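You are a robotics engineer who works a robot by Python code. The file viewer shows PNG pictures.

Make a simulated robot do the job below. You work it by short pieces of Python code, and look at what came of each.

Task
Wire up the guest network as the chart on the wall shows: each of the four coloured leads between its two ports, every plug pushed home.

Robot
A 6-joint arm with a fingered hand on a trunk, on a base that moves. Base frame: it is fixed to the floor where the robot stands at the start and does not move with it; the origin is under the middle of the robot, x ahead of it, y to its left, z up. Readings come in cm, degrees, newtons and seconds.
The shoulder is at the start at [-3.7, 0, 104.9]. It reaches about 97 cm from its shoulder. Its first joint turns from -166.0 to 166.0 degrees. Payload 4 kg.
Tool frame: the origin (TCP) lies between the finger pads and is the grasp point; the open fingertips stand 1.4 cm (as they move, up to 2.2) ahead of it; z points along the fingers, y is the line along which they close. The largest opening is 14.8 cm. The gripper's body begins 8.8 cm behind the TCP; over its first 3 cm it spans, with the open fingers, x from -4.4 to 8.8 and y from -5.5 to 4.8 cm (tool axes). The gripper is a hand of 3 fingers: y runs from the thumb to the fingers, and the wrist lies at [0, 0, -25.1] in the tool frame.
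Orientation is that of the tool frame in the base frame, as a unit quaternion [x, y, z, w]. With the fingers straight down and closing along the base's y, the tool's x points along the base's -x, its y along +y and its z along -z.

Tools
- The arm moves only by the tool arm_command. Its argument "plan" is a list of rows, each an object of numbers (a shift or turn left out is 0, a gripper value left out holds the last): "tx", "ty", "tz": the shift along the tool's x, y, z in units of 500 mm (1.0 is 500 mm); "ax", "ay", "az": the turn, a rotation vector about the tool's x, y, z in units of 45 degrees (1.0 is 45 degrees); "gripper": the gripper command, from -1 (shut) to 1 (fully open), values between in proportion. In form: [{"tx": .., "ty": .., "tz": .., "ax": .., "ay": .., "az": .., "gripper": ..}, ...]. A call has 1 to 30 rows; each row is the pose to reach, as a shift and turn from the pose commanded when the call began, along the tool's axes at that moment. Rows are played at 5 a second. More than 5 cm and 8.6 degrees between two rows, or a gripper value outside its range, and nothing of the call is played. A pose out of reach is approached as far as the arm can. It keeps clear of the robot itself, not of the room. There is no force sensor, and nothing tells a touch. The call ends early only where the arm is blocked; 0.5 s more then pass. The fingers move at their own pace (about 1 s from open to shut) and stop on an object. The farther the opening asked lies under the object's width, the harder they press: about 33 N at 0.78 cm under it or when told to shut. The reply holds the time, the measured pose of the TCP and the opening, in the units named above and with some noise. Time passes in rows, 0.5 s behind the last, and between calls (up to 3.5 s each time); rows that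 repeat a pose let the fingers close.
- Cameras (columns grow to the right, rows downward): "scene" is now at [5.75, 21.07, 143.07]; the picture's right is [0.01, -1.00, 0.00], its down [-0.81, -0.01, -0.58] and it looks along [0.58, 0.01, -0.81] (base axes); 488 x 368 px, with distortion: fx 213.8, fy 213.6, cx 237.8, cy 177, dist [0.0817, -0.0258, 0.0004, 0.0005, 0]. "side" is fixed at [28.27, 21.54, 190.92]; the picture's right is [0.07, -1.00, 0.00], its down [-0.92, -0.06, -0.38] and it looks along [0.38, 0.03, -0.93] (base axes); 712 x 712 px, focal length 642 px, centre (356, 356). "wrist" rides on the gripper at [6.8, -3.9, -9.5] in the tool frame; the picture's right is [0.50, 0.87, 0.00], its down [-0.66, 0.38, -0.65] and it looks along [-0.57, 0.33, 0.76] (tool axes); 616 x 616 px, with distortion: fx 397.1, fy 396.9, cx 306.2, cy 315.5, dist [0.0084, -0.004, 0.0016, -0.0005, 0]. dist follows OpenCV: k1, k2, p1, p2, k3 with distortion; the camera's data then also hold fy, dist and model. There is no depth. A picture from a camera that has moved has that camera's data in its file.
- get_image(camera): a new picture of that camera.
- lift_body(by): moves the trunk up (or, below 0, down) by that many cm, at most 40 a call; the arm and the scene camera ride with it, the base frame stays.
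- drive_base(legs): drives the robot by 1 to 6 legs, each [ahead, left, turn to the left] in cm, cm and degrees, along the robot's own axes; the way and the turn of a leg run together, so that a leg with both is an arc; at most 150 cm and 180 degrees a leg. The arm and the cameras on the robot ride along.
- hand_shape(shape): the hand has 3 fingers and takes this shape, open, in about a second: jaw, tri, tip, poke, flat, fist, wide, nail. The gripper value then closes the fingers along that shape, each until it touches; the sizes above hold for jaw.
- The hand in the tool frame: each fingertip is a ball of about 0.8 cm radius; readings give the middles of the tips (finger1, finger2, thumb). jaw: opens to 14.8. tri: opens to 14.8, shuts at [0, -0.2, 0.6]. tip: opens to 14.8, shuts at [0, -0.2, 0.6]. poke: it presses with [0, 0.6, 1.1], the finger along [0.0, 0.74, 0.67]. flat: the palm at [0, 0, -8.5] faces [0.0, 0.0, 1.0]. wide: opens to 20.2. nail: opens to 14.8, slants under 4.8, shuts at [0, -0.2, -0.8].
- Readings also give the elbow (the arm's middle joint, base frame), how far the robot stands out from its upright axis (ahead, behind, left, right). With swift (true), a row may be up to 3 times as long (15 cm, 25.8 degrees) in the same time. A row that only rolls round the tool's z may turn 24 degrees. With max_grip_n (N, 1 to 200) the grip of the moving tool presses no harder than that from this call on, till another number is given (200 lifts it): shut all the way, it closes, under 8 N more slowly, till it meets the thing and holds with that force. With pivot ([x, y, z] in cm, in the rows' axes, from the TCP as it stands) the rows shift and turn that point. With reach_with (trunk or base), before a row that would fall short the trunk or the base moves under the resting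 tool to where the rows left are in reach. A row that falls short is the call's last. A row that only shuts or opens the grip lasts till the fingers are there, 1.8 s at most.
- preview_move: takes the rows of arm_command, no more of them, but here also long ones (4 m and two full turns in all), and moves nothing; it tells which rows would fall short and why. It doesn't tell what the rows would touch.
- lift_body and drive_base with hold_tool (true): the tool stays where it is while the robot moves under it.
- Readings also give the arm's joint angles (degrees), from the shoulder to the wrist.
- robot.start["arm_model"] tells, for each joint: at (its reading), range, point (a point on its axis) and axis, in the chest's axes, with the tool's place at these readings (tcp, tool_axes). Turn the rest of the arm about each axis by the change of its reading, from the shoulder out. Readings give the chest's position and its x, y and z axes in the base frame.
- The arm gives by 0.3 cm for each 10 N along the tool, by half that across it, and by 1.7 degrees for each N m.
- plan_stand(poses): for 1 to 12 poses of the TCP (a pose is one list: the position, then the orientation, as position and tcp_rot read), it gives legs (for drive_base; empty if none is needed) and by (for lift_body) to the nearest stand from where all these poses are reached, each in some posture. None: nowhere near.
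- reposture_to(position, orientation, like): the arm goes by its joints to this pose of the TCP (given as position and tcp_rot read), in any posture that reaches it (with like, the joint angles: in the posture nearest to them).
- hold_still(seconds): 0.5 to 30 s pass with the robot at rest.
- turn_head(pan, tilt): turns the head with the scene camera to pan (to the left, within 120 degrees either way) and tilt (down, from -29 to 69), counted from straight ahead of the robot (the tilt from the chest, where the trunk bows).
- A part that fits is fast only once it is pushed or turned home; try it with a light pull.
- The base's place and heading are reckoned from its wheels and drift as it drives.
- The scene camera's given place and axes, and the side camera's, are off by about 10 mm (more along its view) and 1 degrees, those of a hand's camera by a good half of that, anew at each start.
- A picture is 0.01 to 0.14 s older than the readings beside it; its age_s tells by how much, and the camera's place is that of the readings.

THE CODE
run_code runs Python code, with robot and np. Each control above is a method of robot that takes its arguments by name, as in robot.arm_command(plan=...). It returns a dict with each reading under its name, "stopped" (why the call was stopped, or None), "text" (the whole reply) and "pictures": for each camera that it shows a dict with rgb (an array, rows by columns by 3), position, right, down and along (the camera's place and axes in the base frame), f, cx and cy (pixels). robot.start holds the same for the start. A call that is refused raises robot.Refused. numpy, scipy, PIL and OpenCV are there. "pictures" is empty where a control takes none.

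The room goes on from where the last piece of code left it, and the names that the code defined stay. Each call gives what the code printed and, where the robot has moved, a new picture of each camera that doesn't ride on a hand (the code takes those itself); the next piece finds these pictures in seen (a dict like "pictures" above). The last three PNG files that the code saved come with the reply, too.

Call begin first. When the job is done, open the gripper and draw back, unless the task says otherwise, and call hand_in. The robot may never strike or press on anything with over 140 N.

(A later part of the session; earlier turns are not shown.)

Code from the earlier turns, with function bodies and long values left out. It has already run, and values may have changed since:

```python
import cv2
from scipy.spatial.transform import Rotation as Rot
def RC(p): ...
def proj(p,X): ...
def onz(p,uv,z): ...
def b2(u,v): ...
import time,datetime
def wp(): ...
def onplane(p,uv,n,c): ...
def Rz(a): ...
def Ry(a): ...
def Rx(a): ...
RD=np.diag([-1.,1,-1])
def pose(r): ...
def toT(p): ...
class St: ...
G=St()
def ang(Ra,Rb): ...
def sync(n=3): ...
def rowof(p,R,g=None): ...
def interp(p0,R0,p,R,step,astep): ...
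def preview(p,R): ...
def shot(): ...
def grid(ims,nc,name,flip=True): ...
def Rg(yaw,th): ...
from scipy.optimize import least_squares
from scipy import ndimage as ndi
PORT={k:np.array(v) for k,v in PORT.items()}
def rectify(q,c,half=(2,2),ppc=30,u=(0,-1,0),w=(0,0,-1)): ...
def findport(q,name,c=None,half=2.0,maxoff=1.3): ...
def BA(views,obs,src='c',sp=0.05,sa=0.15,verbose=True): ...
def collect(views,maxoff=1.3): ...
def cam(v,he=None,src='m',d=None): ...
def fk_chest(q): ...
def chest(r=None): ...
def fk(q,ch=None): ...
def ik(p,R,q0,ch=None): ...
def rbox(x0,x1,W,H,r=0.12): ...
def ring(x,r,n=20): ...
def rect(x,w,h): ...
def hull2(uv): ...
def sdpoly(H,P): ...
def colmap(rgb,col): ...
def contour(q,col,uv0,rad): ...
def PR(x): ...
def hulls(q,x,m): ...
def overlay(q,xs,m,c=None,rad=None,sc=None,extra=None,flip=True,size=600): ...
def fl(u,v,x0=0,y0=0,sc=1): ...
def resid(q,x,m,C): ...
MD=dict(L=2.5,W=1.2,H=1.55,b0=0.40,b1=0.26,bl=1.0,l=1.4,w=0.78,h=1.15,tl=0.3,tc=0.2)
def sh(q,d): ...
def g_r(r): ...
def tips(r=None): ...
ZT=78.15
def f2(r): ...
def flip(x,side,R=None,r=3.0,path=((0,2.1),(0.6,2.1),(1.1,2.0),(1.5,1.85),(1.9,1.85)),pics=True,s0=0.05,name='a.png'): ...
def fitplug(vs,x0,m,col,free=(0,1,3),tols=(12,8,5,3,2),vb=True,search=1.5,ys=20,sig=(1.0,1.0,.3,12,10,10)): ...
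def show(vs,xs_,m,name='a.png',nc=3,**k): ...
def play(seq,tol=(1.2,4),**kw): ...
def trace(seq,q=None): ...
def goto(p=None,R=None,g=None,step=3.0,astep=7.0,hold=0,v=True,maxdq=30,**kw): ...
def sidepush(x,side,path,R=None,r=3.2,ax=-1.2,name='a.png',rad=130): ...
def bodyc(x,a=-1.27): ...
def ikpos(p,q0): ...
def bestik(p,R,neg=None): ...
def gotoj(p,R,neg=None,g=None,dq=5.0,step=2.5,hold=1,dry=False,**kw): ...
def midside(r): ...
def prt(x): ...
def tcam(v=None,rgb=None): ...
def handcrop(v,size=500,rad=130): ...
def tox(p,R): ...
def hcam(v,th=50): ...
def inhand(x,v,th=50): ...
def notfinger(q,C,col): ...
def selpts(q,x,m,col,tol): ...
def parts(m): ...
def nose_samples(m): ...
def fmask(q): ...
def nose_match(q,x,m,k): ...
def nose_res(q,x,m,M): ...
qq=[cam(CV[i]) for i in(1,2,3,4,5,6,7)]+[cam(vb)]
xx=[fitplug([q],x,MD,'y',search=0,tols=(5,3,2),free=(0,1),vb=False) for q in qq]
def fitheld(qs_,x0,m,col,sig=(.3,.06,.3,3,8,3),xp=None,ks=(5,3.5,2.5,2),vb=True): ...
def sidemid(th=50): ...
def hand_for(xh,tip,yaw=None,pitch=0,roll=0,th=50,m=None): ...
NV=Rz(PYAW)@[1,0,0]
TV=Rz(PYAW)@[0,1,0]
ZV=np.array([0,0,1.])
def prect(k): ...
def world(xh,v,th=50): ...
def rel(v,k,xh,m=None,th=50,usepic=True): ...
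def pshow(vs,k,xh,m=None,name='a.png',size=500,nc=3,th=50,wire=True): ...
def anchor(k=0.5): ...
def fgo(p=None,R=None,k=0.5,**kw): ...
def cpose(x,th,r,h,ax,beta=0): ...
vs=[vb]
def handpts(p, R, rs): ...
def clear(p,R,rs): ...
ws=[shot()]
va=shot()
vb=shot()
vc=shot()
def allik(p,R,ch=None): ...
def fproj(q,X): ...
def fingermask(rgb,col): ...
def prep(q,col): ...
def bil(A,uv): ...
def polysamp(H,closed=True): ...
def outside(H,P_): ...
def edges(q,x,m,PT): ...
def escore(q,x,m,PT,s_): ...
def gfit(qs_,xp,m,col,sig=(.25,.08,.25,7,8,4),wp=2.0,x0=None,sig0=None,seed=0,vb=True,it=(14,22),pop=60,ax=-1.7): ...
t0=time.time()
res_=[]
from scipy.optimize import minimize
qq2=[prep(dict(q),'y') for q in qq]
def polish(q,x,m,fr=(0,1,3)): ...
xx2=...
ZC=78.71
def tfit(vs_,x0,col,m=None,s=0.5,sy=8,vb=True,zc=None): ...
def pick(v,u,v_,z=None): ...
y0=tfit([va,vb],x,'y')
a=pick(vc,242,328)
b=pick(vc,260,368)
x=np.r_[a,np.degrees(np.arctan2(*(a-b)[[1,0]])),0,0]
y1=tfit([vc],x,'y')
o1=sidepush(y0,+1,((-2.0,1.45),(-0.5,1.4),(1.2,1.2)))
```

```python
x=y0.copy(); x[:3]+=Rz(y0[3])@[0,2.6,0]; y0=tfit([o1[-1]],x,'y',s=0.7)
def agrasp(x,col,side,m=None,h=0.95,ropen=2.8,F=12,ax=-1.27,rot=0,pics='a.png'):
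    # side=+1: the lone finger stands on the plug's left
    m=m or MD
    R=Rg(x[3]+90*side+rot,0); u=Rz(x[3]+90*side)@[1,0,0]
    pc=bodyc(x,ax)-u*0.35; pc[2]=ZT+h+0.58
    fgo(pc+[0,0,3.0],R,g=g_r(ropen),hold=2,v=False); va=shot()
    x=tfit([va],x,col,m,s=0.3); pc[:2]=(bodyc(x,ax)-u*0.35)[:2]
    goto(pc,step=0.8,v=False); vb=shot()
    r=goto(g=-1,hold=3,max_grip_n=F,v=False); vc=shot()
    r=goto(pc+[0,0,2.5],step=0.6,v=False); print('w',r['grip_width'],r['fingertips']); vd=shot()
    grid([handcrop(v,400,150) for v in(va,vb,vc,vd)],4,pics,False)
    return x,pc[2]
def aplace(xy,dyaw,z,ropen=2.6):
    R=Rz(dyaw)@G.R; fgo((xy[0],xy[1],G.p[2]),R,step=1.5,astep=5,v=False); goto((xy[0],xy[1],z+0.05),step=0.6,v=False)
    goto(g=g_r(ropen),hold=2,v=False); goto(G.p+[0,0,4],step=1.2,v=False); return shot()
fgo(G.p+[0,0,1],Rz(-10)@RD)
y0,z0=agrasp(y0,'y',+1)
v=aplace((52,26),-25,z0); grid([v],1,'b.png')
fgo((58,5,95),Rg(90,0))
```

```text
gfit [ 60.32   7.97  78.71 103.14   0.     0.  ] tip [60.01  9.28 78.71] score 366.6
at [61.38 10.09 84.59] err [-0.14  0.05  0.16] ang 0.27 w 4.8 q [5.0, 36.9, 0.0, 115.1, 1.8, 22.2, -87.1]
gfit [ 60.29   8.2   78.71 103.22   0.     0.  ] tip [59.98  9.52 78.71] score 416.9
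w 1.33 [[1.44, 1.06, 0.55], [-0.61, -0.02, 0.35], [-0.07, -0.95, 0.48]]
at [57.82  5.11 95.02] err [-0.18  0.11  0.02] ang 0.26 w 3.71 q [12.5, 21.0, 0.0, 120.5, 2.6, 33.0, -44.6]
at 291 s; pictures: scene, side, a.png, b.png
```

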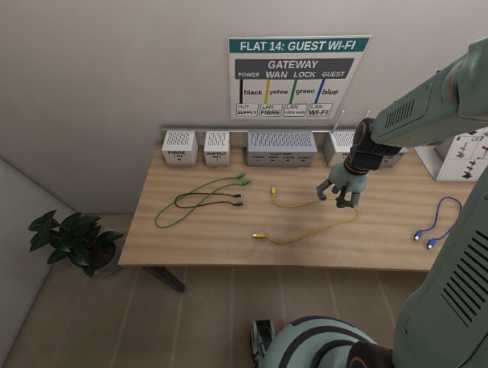

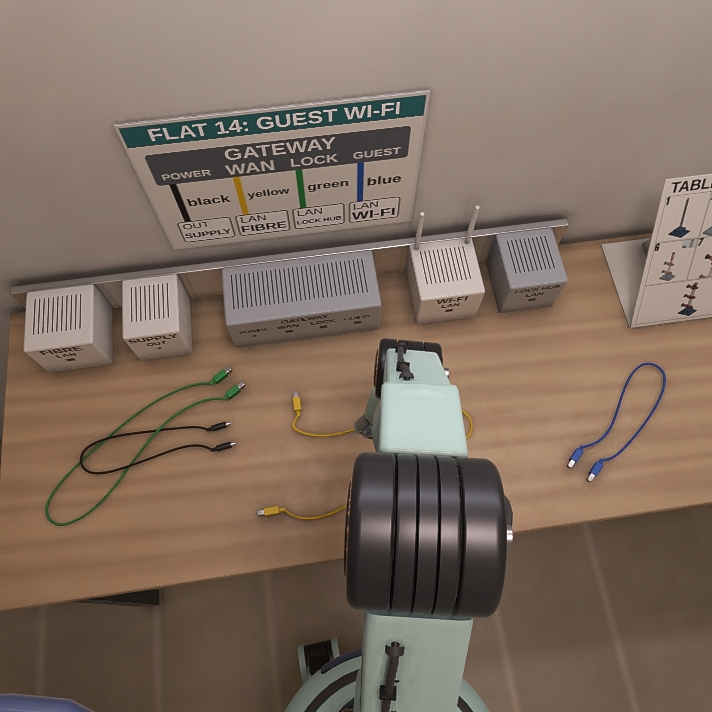

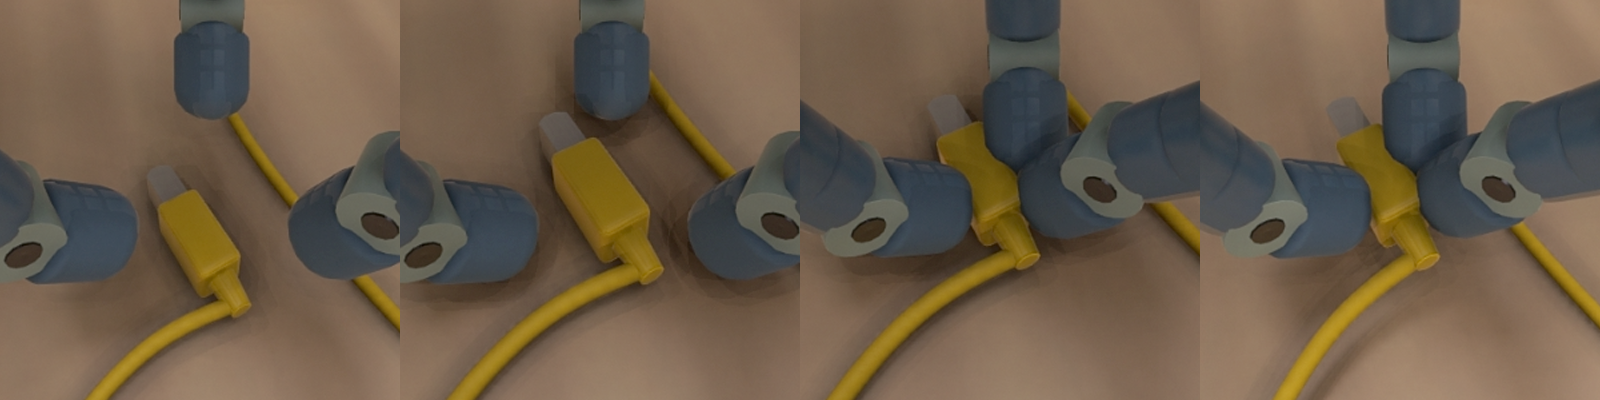

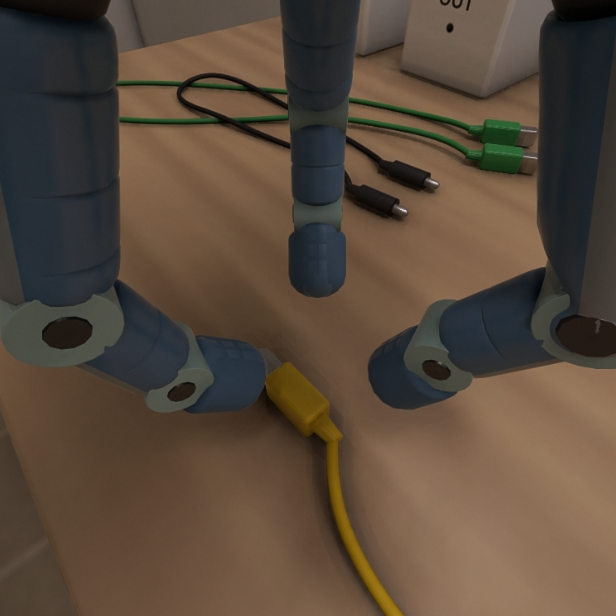

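```python
def cgrasp(x,col,m=None,th=50,beta=10,ax=-1.9,F=20,ropen=2.5,hs=(0.95,0.85,0.72),rs=(1.95,1.5,1.15),rps=(1.95,1.6),lift=3.5,mode=True,wait=4):
    m=m or MD
    p,R=cpose(x,th,ropen,hs[0],ax-0.2,beta)
    if ang(R,G.R)>15 or (G.last['joint angles'][5]<0)!=mode: gotoj(p+[0,0,5],R,neg=mode,g=g_r(ropen)); anchor(0.7)
    fgo(p+[0,0,2.0],R,g=g_r(ropen),hold=1,v=False); va=shot()
    fgo(p,R,step=0.7,hold=1,v=False,k=0.3); vb=shot()
    x=tfit([vb],x,col,m,s=0.4); vs=[vb]; off=vb['pc']-vb['pt']; off[2]*=0.6
    for rc,rp,h in zip(rs[:2],rps,hs[1:]):
        p,R=cpose(x,th,rp,h,ax,beta)
        r=goto(p+off,R,g=g_r(rc),hold=2,max_grip_n=F,v=False); print(rc,r['grip_width'],pose(r)[0]-p,((tips()-x[:3])@PR(x)).ravel()); vs.append(shot())
    r=goto(g=g_r(rs[2]),hold=2,v=False)
    r=goto(G.p+[0,0,1],step=0.3,v=False); vs.append(shot())
    r=goto(G.p+[0,0,lift-1],step=0.8,v=False); print('w',r['grip_width'],np.array(r['fingertips']).ravel()); vs.append(shot())
    robot.hold_still(seconds=wait); vs.append(shot())
    x0=inhand(x,vs[2],th); x0[3]*=0.4; x0[4]=-7; x0[2]-=0.1; x0[1]=0.05
    xa=gfit([hcam(vs[-2],th)],x0,m,col); xb=gfit([hcam(vs[-1],th)],x0,m,col,x0=xa,sig0=(.1,.05,.1,2,3,2),it=(4,16))
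    grid([handcrop(v) for v in vs[:4]]+[overlay(hcam(v,th),x_,m,size=500,rad=85) for v,x_ in((vs[-2],xa),(vs[-1],xb))],3,'a.png',False)
    return xb,vs
fgo((68,17,88),Rg(10,0))
xh,vs=cgrasp(y1,'y',beta=14)
```

```text
at [67.74 16.95 87.97] err [-0.26 -0.05 -0.03] ang 0.41 w 3.71 q [-3.7, 38.3, 0.0, 102.0, -1.1, 34.2, 54.6]
at [69.65 19.64 85.52] err [ 0.08 -0.06  0.1 ] ang 0.19 w 3.22 q [-14.9, 45.1, 0.0, 129.3, 26.4, -50.6, 58.1]
gfit [70.96 20.16 78.71 -0.82  0.    0.  ] tip [72.31 20.14 78.71] score 502.1
1.95 2.17 [-0.1  -0.09  0.08] [-1.57 -0.2   1.89 -2.19 -1.14  1.14 -1.69  1.12  0.73]
1.5 1.76 [-0.19 -0.25  0.22] [-1.93 -0.31  1.73 -2.32 -1.4   0.72 -1.83  1.    0.57]
w 1.71 [ 0.07  0.08 -0.16 -0.93  0.58  0.38  0.04 -1.45  0.41]
gfit [ 1.93  0.11 -1.53  3.8  -7.06  0.45] tip [ 3.26  0.2  -1.7 ] score 275.5
gfit [ 1.88  0.1  -1.56  3.67 -8.24  0.98] tip [ 3.22  0.18 -1.75] score 274.7
at 310 s; pictures: scene, side, a.png
```

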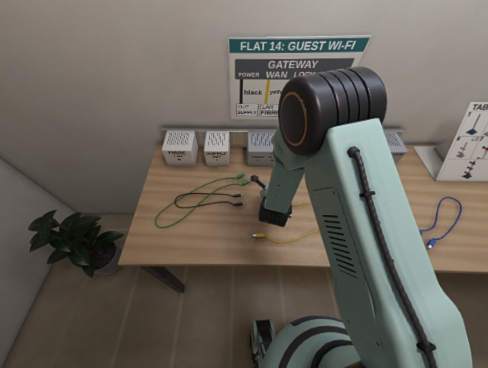

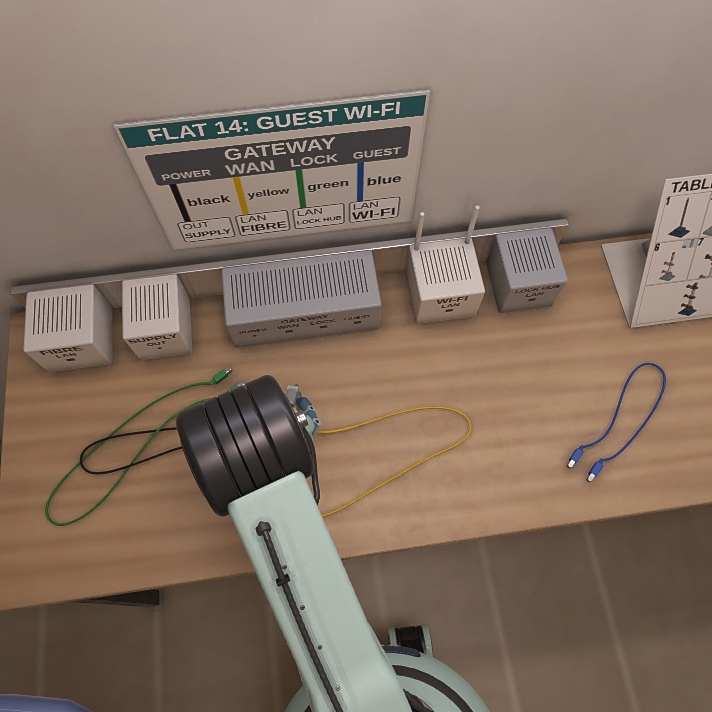

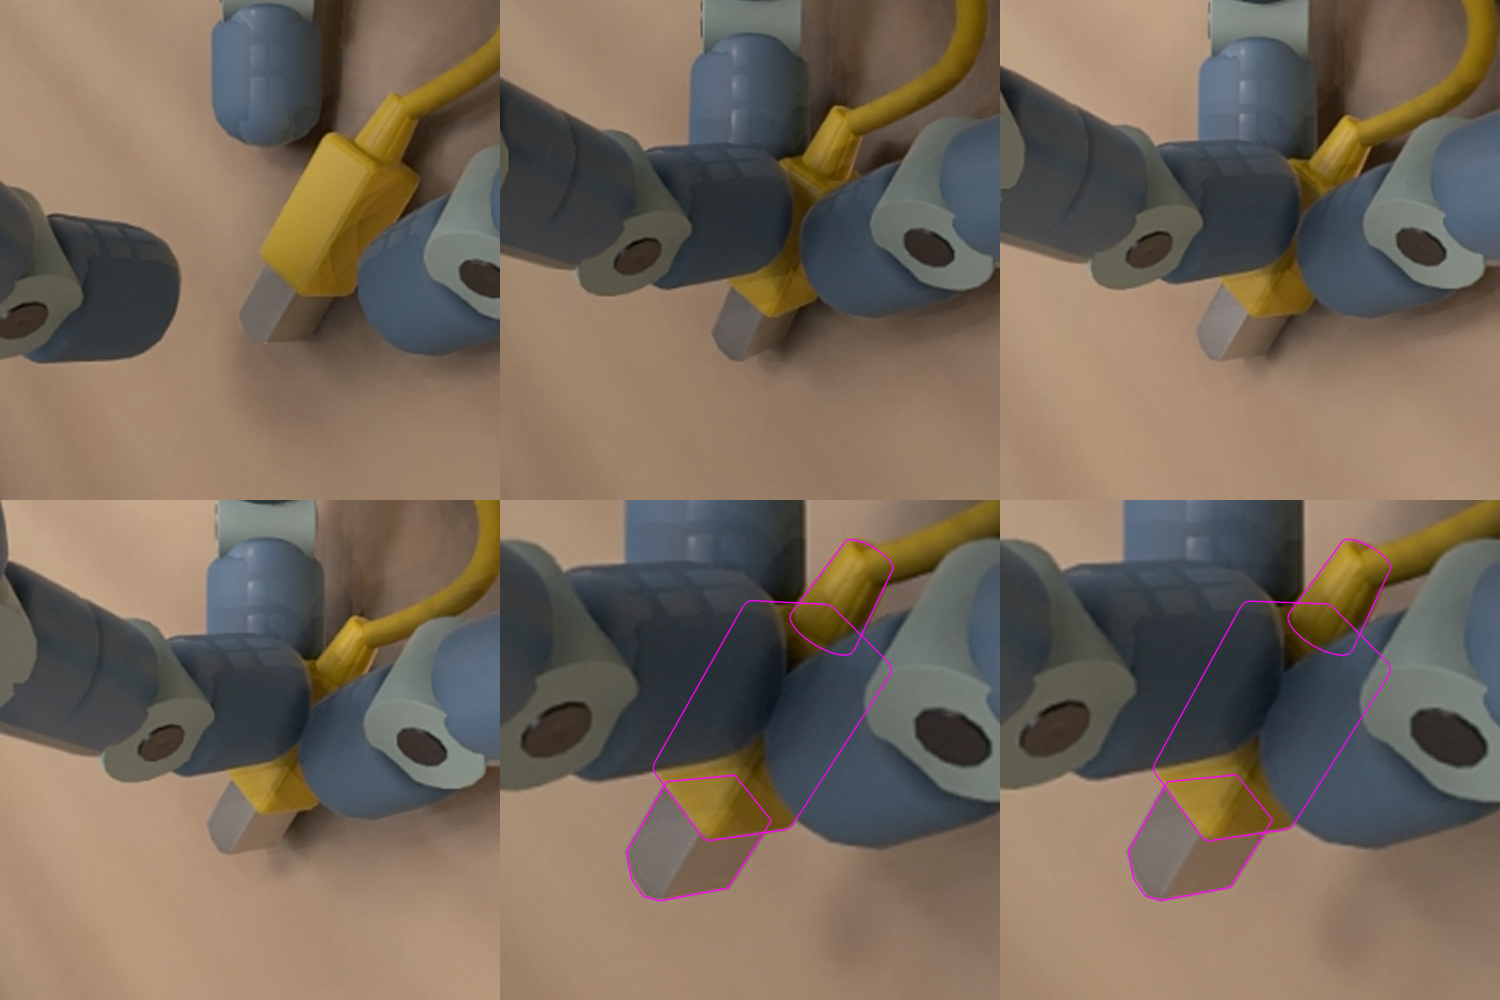

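```python
def refit(xh,col,m=None,th=50,v=None,wide=False):
    m=m or MD; v=v or shot()
    return gfit([hcam(v,th)],xh,m,col,sig=(.25,.1,.25,5,8,4),sig0=(.15,.06,.15,3,6,3) if wide else(.08,.04,.08,1.5,3,1.5),it=(10,18) if wide else (4,16)),v
p,R=hand_for(xh,PORT['wan']-6*NV+[0,0,3],pitch=-3,roll=85)
goto(G.p+[0,0,1.5],v=False)
fgo(p,R,step=1.5,astep=4,hold=2)
xh,va=refit(xh,'y',wide=True)
p,R=hand_for(xh,PORT['wan']+1.35*NV,pitch=-3,roll=85); print(R[:,2],clear(p,R,[.2,1.15,1.4]))
p,R=hand_for(xh,PORT['wan']-3*NV+[0,0,1],pitch=-3,roll=85); fgo(p,R,step=1,hold=2)
xh,vb=refit(xh,'y')
print(rel(vb,'wan',xh))
grid([va,vb],2,'b.png'); pshow([va,vb],'wan',xh,size=700,nc=2)
```

```text
at [73.23 18.28 86.02] err [-0.14 -0.05 -0.12] ang 0.41 w 1.47 q [12.4, 64.4, 0.0, 116.7, -43.2, -87.2, 145.1]
gfit [  1.87   0.06  -1.62   3.98 -13.58  -0.53] tip [ 3.18  0.15 -1.94] score 185.7
[ 0.9   0.42 -0.13] low 0.51 (part 6) front -0.70 (part 0)
at [76.27 18.63 84.31] err [0.01 0.23 0.16] ang 0.44 w 1.49 q [8.6, 67.7, 0.0, 112.0, -34.0, -87.3, 148.0]
gfit [  1.86   0.06  -1.62   3.89 -14.1   -1.33] tip [ 3.17  0.15 -1.95] score 196.7
(array([-2.89, -0.01,  1.32]), array([ 0.54, -2.94, 84.73]), True)
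at 317 s; pictures: scene, side, b.png, a.png
```

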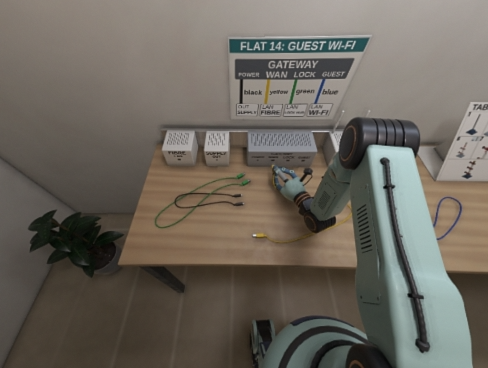

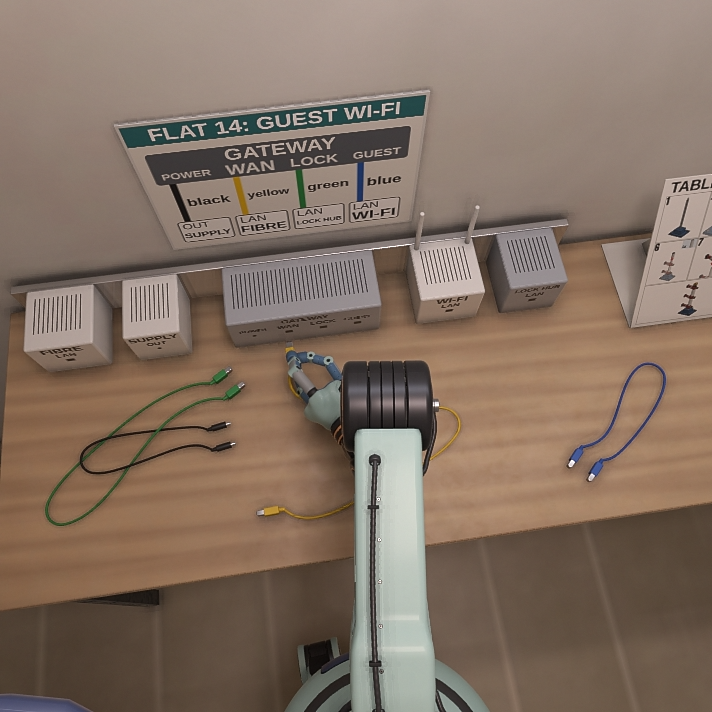

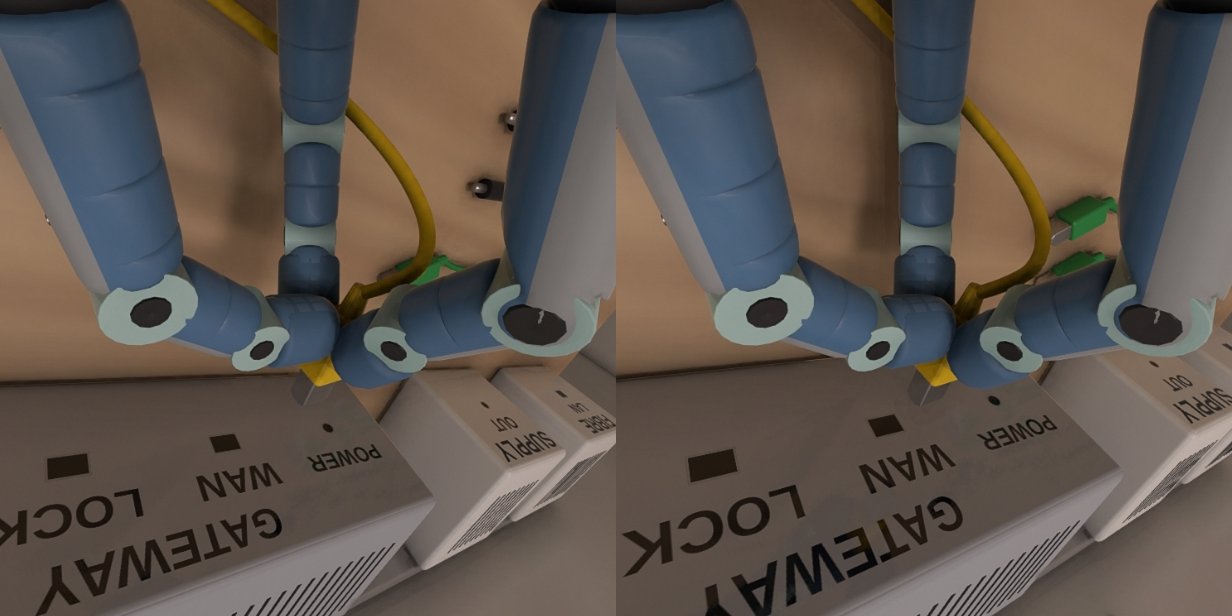

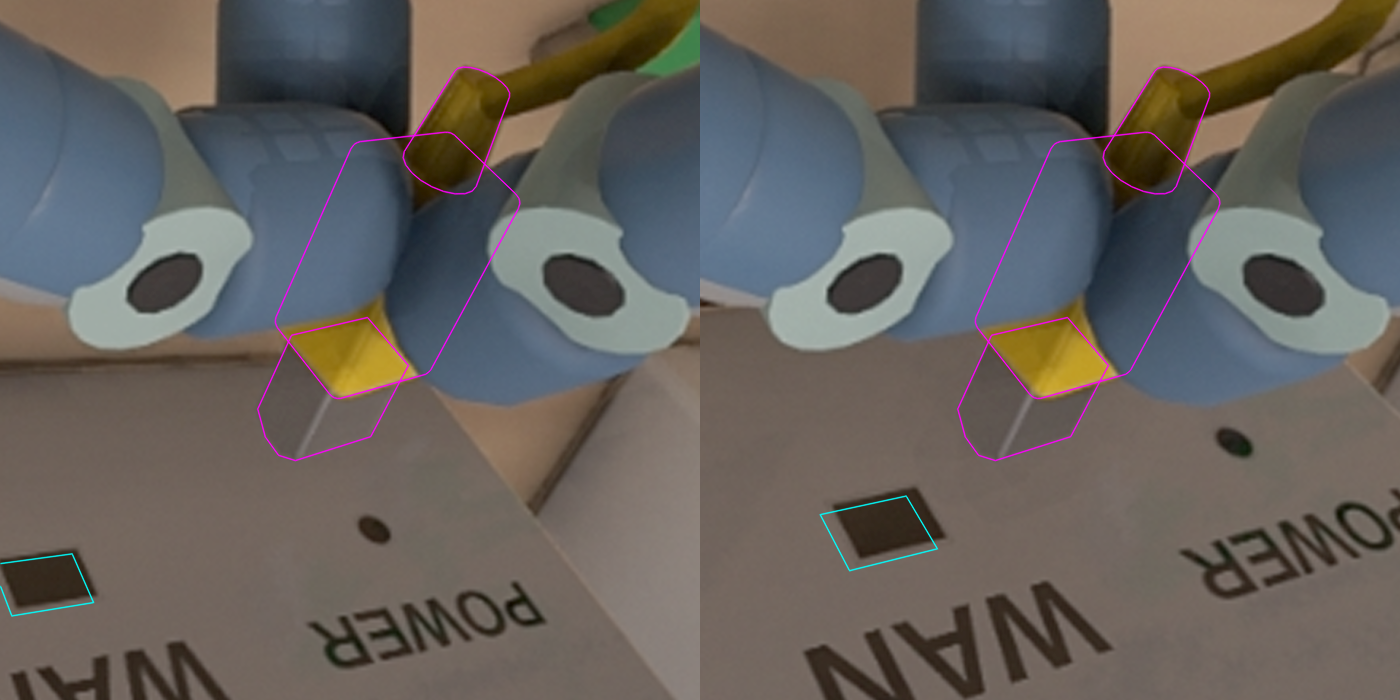

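```python
def locate(v,names=None,sp=0.12,sa=0.15):
    q=cam(v); ob=[]
    for k in names or PORT:
        if np.linalg.norm(PORT[k]-q['position'])>30: continue
        f_=findport(q,k,half=1.4,maxoff=0.6)
        if f_ and (k in('power','supply') or(abs(f_[2]-1.32)<0.1 and abs(f_[3]-0.93)<0.09)): ob.append((k,f_[0]))
    def res(d):
        c=cam(v,d=d); return np.concatenate([(proj(c,PORT[k])[0]-uv)/0.3 for k,uv in ob]+[d[:3]/sp,d[3:]/sa])
    d=least_squares(res,np.zeros(6),loss='soft_l1',f_scale=2).x
    w=dict(v); w['pt']=v['pt']+d[:3]; w['Rt']=Rot.from_rotvec(np.radians(d[3:])).as_matrix()@v['Rt']; w['ob']=[k for k,_ in ob]; w['d']=d
    return w
def align(k,xh,d,pitch=-3,roll=85,m=None,th=50,n=2,lat=0,up=0,names=None):
    for i in range(n):
        p,R=hand_for(xh,PORT[k]+d*NV+lat*TV+up*ZV,pitch=pitch,roll=roll,m=m,th=th)
        goto(p,R,step=0.5,hold=2,v=False); v=locate(shot(),names); a=rel(v,k,xh,m,th,usepic=False)
        print('rel',a[0],a[1],v['ob'],v['d'][:3],'meas-cmd',v['pt']-v['d'][:3]-G.p)
        kk=1 if i==0 else 0.7
        G.p=G.p+kk*(v['pt']-G.p); G.R=G.R@Rot.from_rotvec(0.7*Rot.from_matrix(G.R.T@v['Rt']).as_rotvec()).as_matrix()
    return v
v=align('wan',xh,-1.5,up=0.5,n=1); v=align('wan',xh,-1.2,n=2)
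xh,vb=refit(xh,'y',v=v)
pshow([v],'wan',xh,size=800,nc=1)
```

```text
rel [-1.29 -0.05  0.53] [ 0.02 -2.89 85.16] ['lock', 'wan', 'power'] [-0.01 -0.11  0.02] meas-cmd [0.22 0.06 0.  ]
rel [-1.17 -0.05  0.05] [-0.04 -2.92 85.16] ['lock', 'wan', 'power'] [ 0.1  -0.17  0.04] meas-cmd [-0.07  0.12  0.  ]
rel [-1.17 -0.05 -0.05] [-0.07 -3.01 85.12] ['lock', 'wan', 'power'] [ 0.05 -0.13  0.03] meas-cmd [-0.03  0.09 -0.09]
gfit [  1.9    0.03  -1.69   4.47 -13.71  -6.21] tip [ 3.21  0.14 -2.  ] score 163.9
at 320 s; pictures: scene, side, a.png
```

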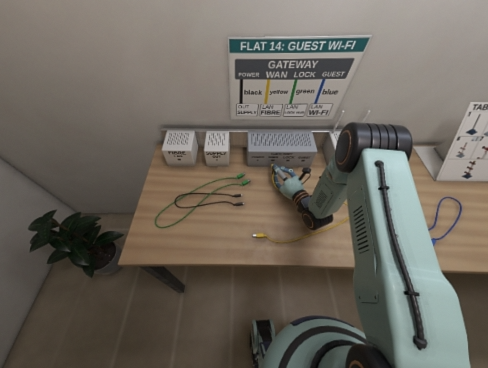

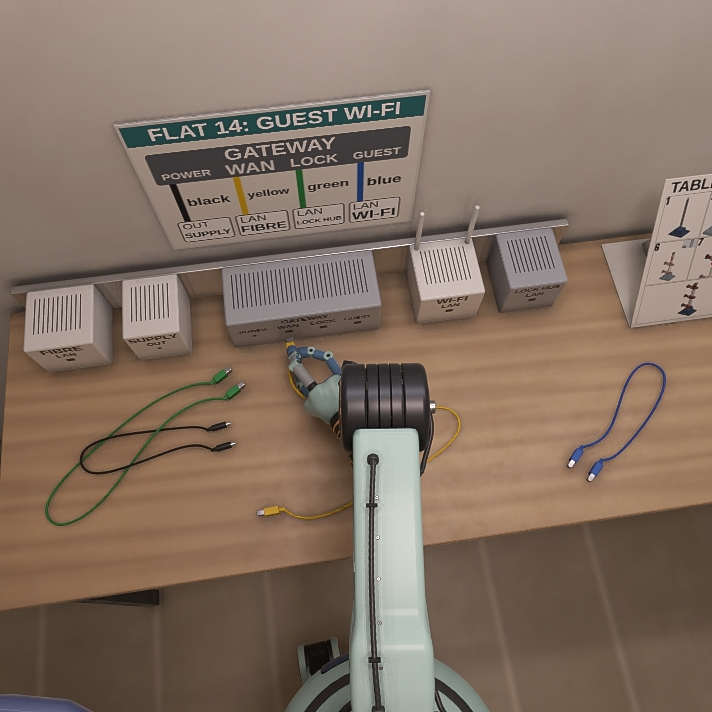

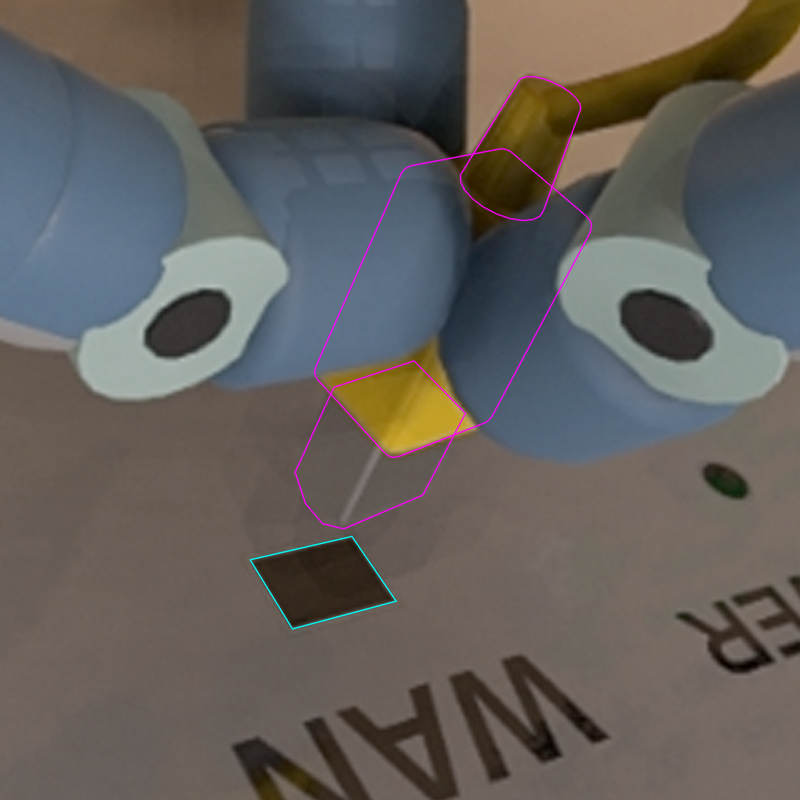

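```python
xh=np.array([1.865,0.06,-1.62,3.9,-14,-1])
def feed(k,xh,ds,pitch=-2,roll=87,m=None,th=50,lat=0,up=0,lag=0.3,names=None):
    vs=[]
    for d in ds:
        p,R=hand_for(xh,PORT[k]+d*NV+lat*TV+up*ZV,pitch=pitch,roll=roll,m=m,th=th)
        r=goto(p,R,step=0.25,hold=1,v=False); v=locate(shot(),names); vs.append(v); a=rel(v,k,xh,m,th,usepic=False)
        print(d,a[0],a[1],v['ob'],'w',r['grip_width'])
        if d-a[0][0]>lag: print('lag'); break
    return vs
v=align('wan',xh,-0.8,pitch=-2,roll=87,n=1)
vs=feed('wan',xh,(-0.3,0,0.2,0.4,0.6,0.8))
pshow(vs[-6:],'wan',xh)
```

```text
rel [-0.74  0.03 -0.01] [-0.09 -2.11 86.69] ['lock', 'wan', 'power'] [ 0.04 -0.18  0.  ] meas-cmd [ 0.01  0.21 -0.  ]
-0.3 [-0.22 -0.06 -0.12] [-0.01 -2.1  86.76] ['lock', 'power'] w 1.49
0 [ 0.04 -0.06 -0.06] [-0.   -2.14 86.82] ['lock'] w 1.49
0.2 [ 0.1  -0.08  0.01] [ 0.06 -2.05 86.69] ['lock'] w 1.49
0.4 [ 0.25 -0.09 -0.02] [ 0.06 -2.13 86.68] ['lock'] w 1.4
0.6 [ 0.41 -0.01 -0.19] [ 0.   -2.29 86.85] ['lock', 'power'] w 1.28
0.8 [ 0.47 -0.06 -0.25] [ 0.07 -2.35 86.9 ] ['lock', 'power'] w 1.28
lag
at 324 s; pictures: scene, side, a.png
```

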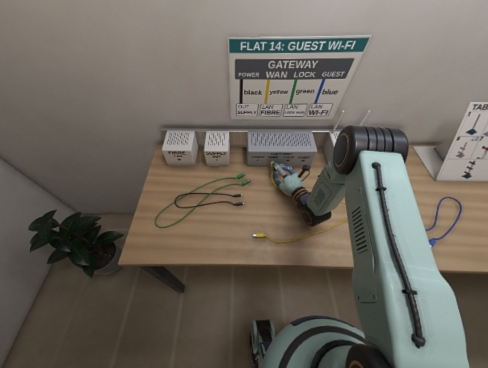

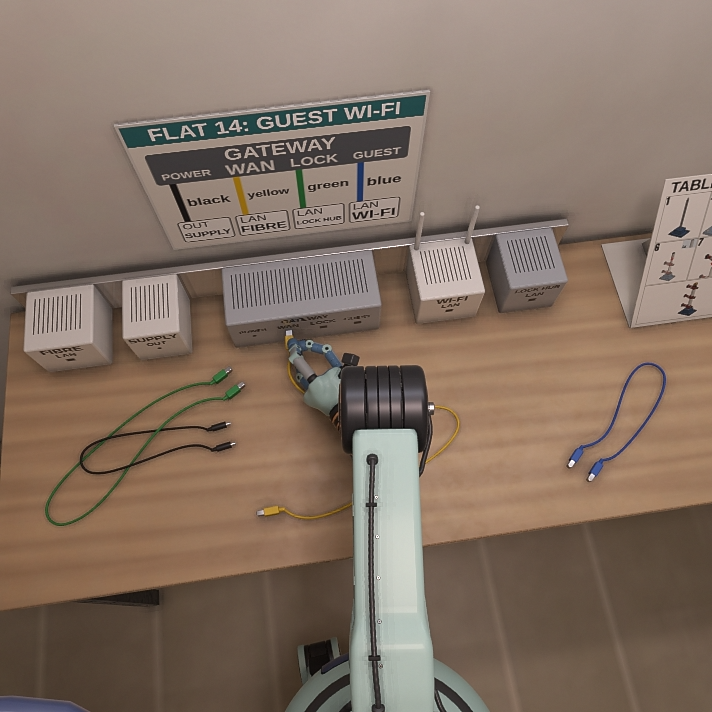

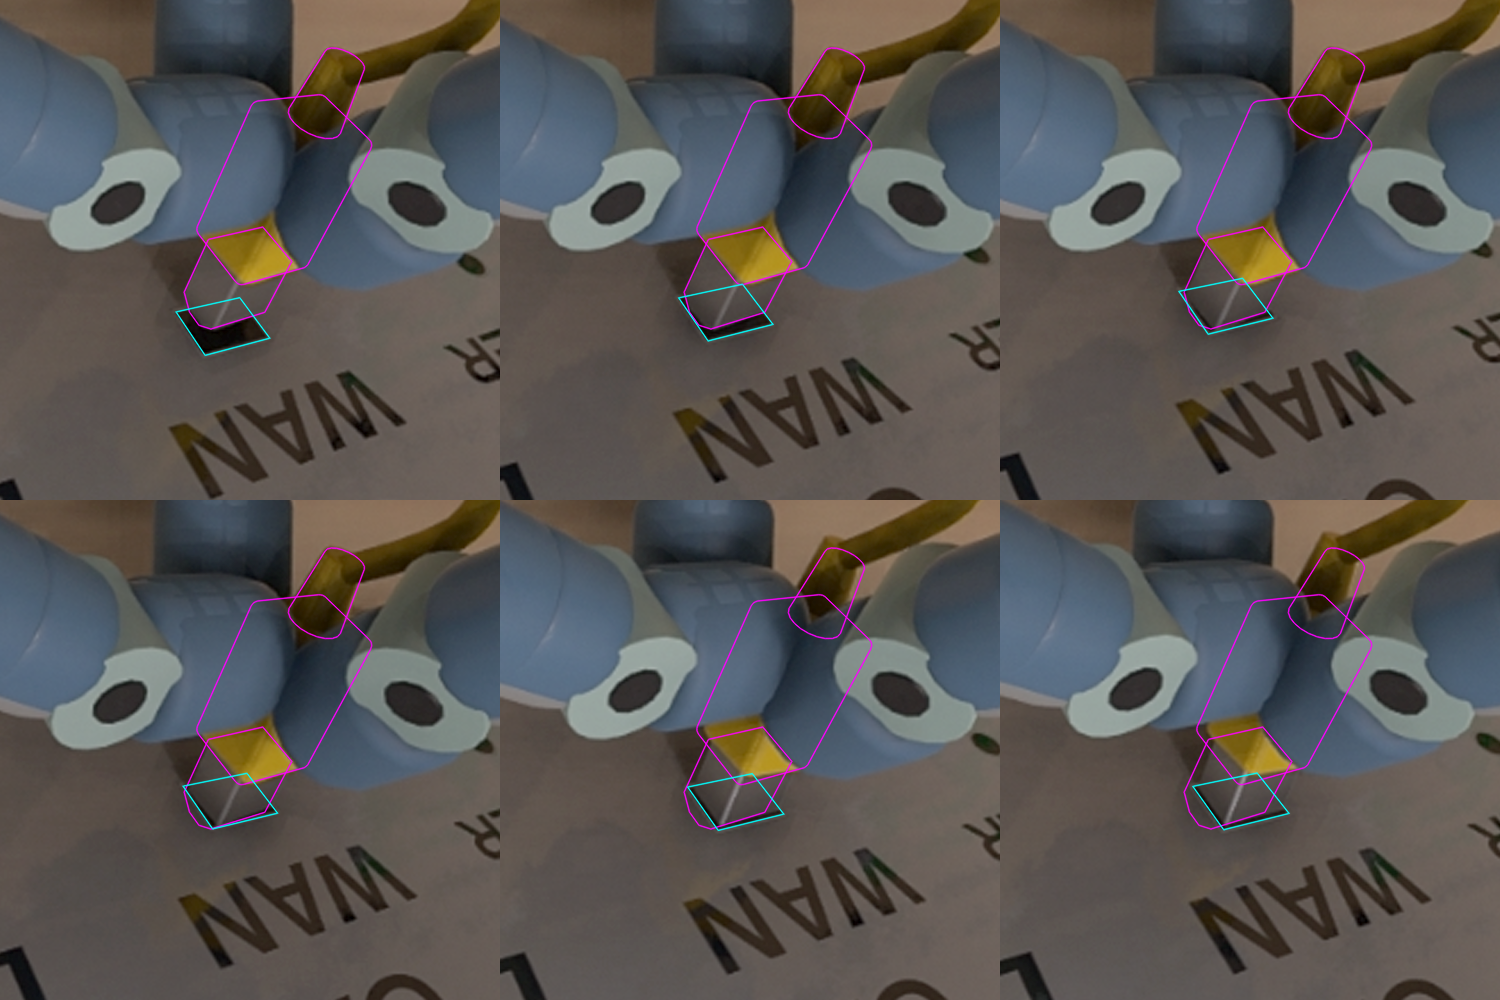

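```python
v6=shot()
goto(G.p-0.6*NV,step=0.3,hold=1,v=False); v7=shot()
goto(G.p-1.0*NV,step=0.3,hold=1,v=False); v8=shot()
def zoomport(vs,k,name='a.png',size=500,rad=45,nc=3):
    ims=[]
    for v in vs:
        im=overlay(cam(v),np.zeros(6),None,c=PORT[k]-0.35*NV,size=size,rad=rad).astype(float); lo,hi=np.percentile(im,[0.5,92]); ims.append(np.clip((im-lo)/(hi-lo)*220,0,255).astype(np.uint8))
    grid(ims,nc,name,False)
zoomport(vs+[locate(v6),locate(v7),locate(v8)],'wan')
xh2,_=refit(xh,'y',v=v8,wide=True); pshow([locate(v8)],'wan',xh2,name='b.png',size=700,nc=1); print(G.last['fingertips'])
```

```text
gfit [ 1.84  0.12 -1.1   2.6   0.17 -7.97] tip [ 3.19  0.18 -1.1 ] score -15.5
[[1.0, 0.66, 0.63], [-0.98, 0.58, 0.6], [-0.03, -1.16, 0.54]]
at 327 s; pictures: scene, side, a.png, b.png
```

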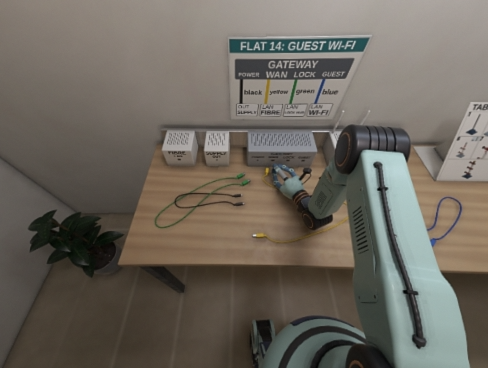

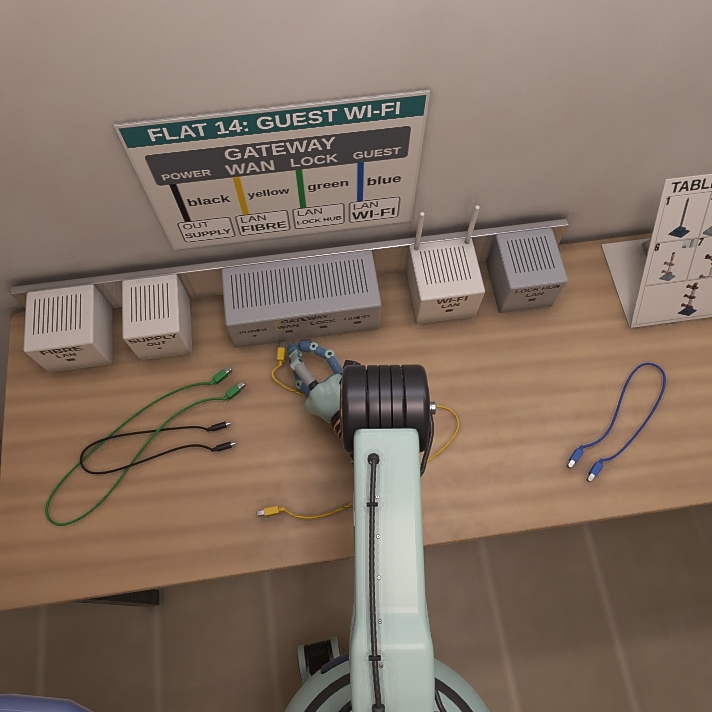

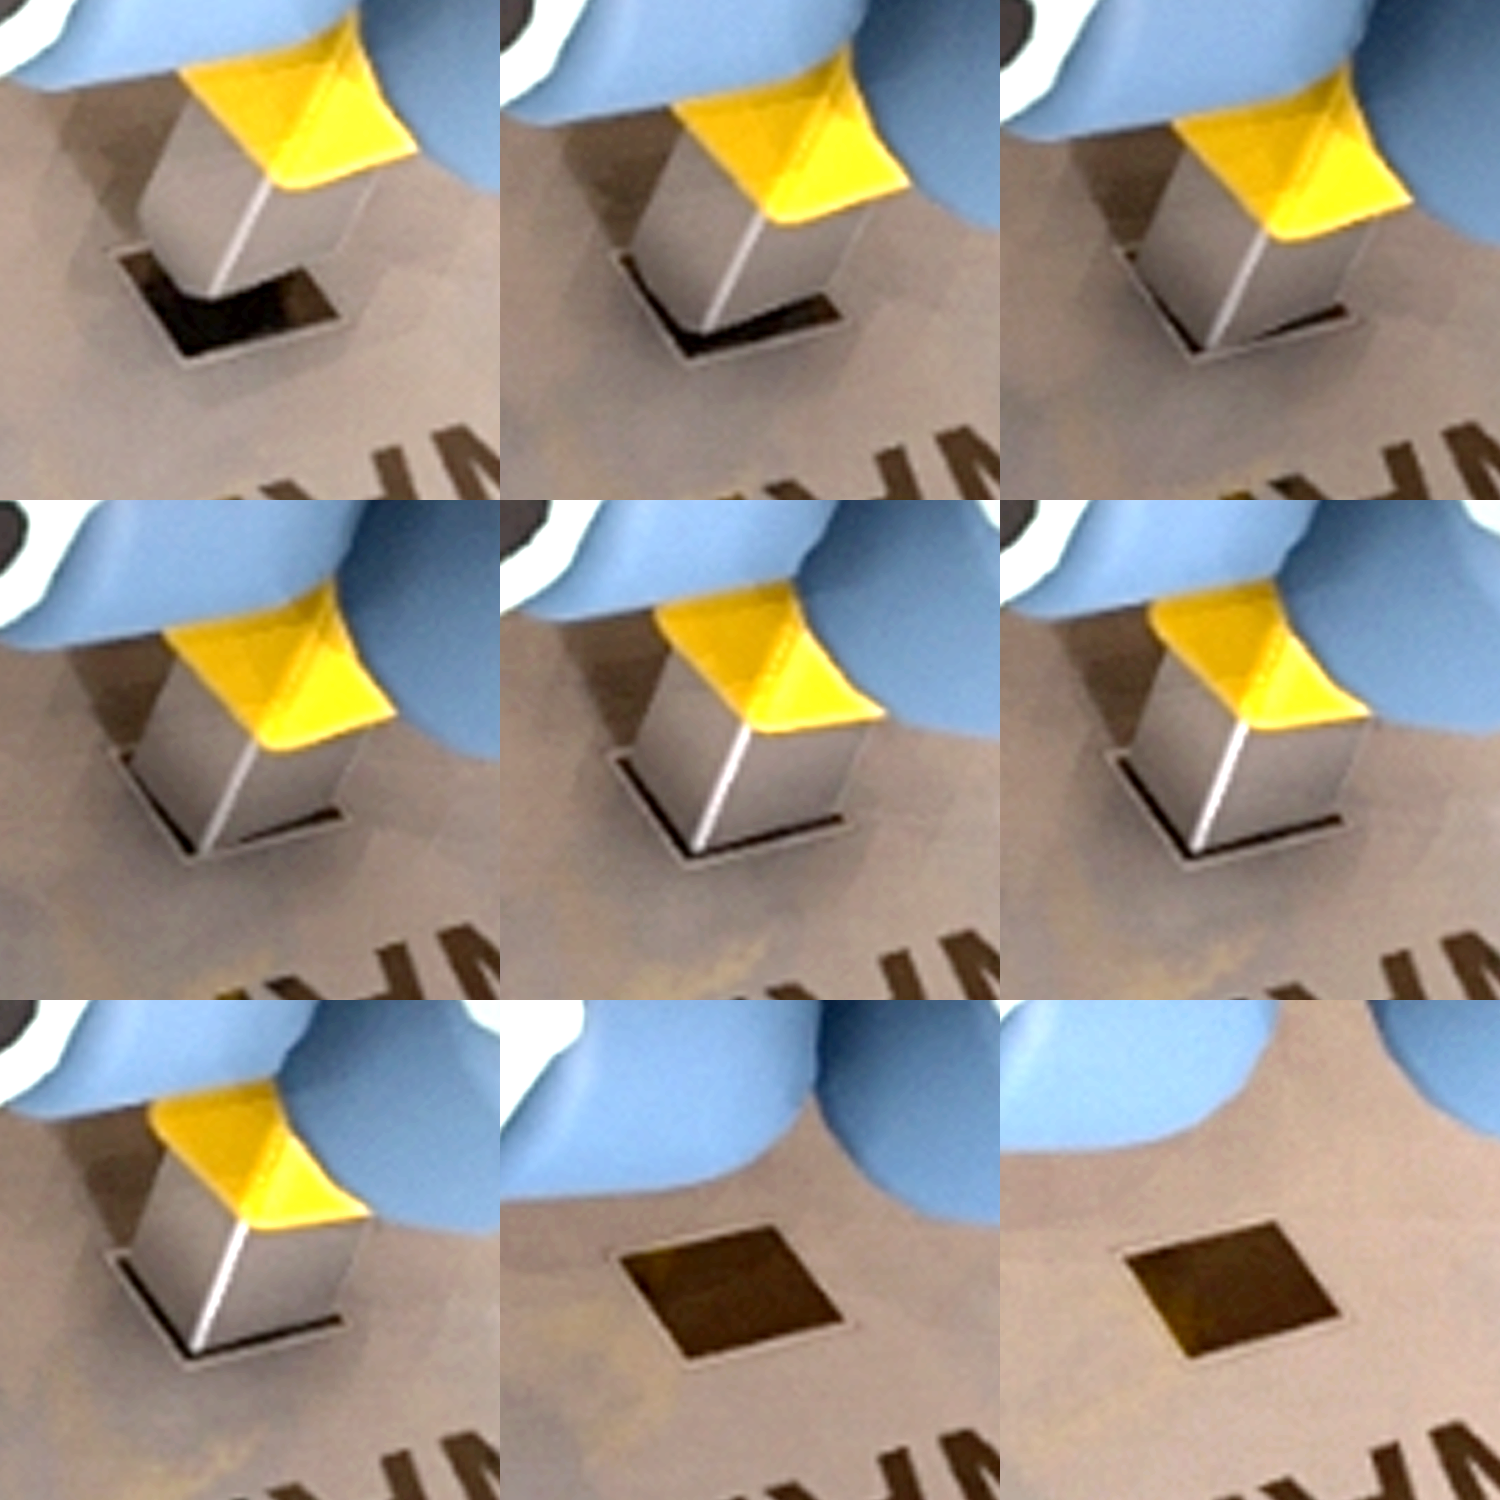

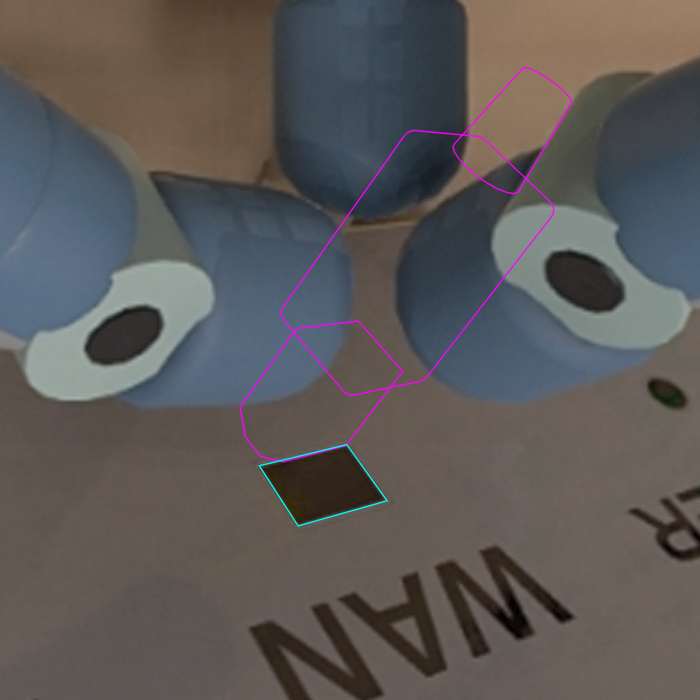

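```python
goto(G.p+[-1.5,-1.5,1.5],step=0.7,v=False); fgo(G.p+[-4,0,3],step=1,g=g_r(4))
va=shot()
fgo((72,20,87),Rg(0,50),step=1.5,astep=5,hold=1); vb=shot()
fgo((74,21,84),Rg(0,50),step=1.5,astep=5,hold=1); vc=shot()
grid([va,vb,vc],3,'a.png')
```

```text
at [72.82 16.89 87.54] err [-0.12  0.01  0.01] ang 0.46 w 6.34 q [11.9, 63.9, 0.0, 120.3, -37.0, -92.4, 146.5]
at [71.84 20.19 87.03] err [-0.16  0.19  0.03] ang 0.24 w 6.35 q [-9.4, 42.6, 0.0, 128.1, 10.4, -46.1, 57.9]
at [73.9  20.91 83.86] err [-0.1  -0.09 -0.14] ang 0.38 w 6.35 q [-10.0, 48.1, 0.0, 122.2, 11.2, -45.8, 57.7]
at 335 s; pictures: scene, side, a.png
```

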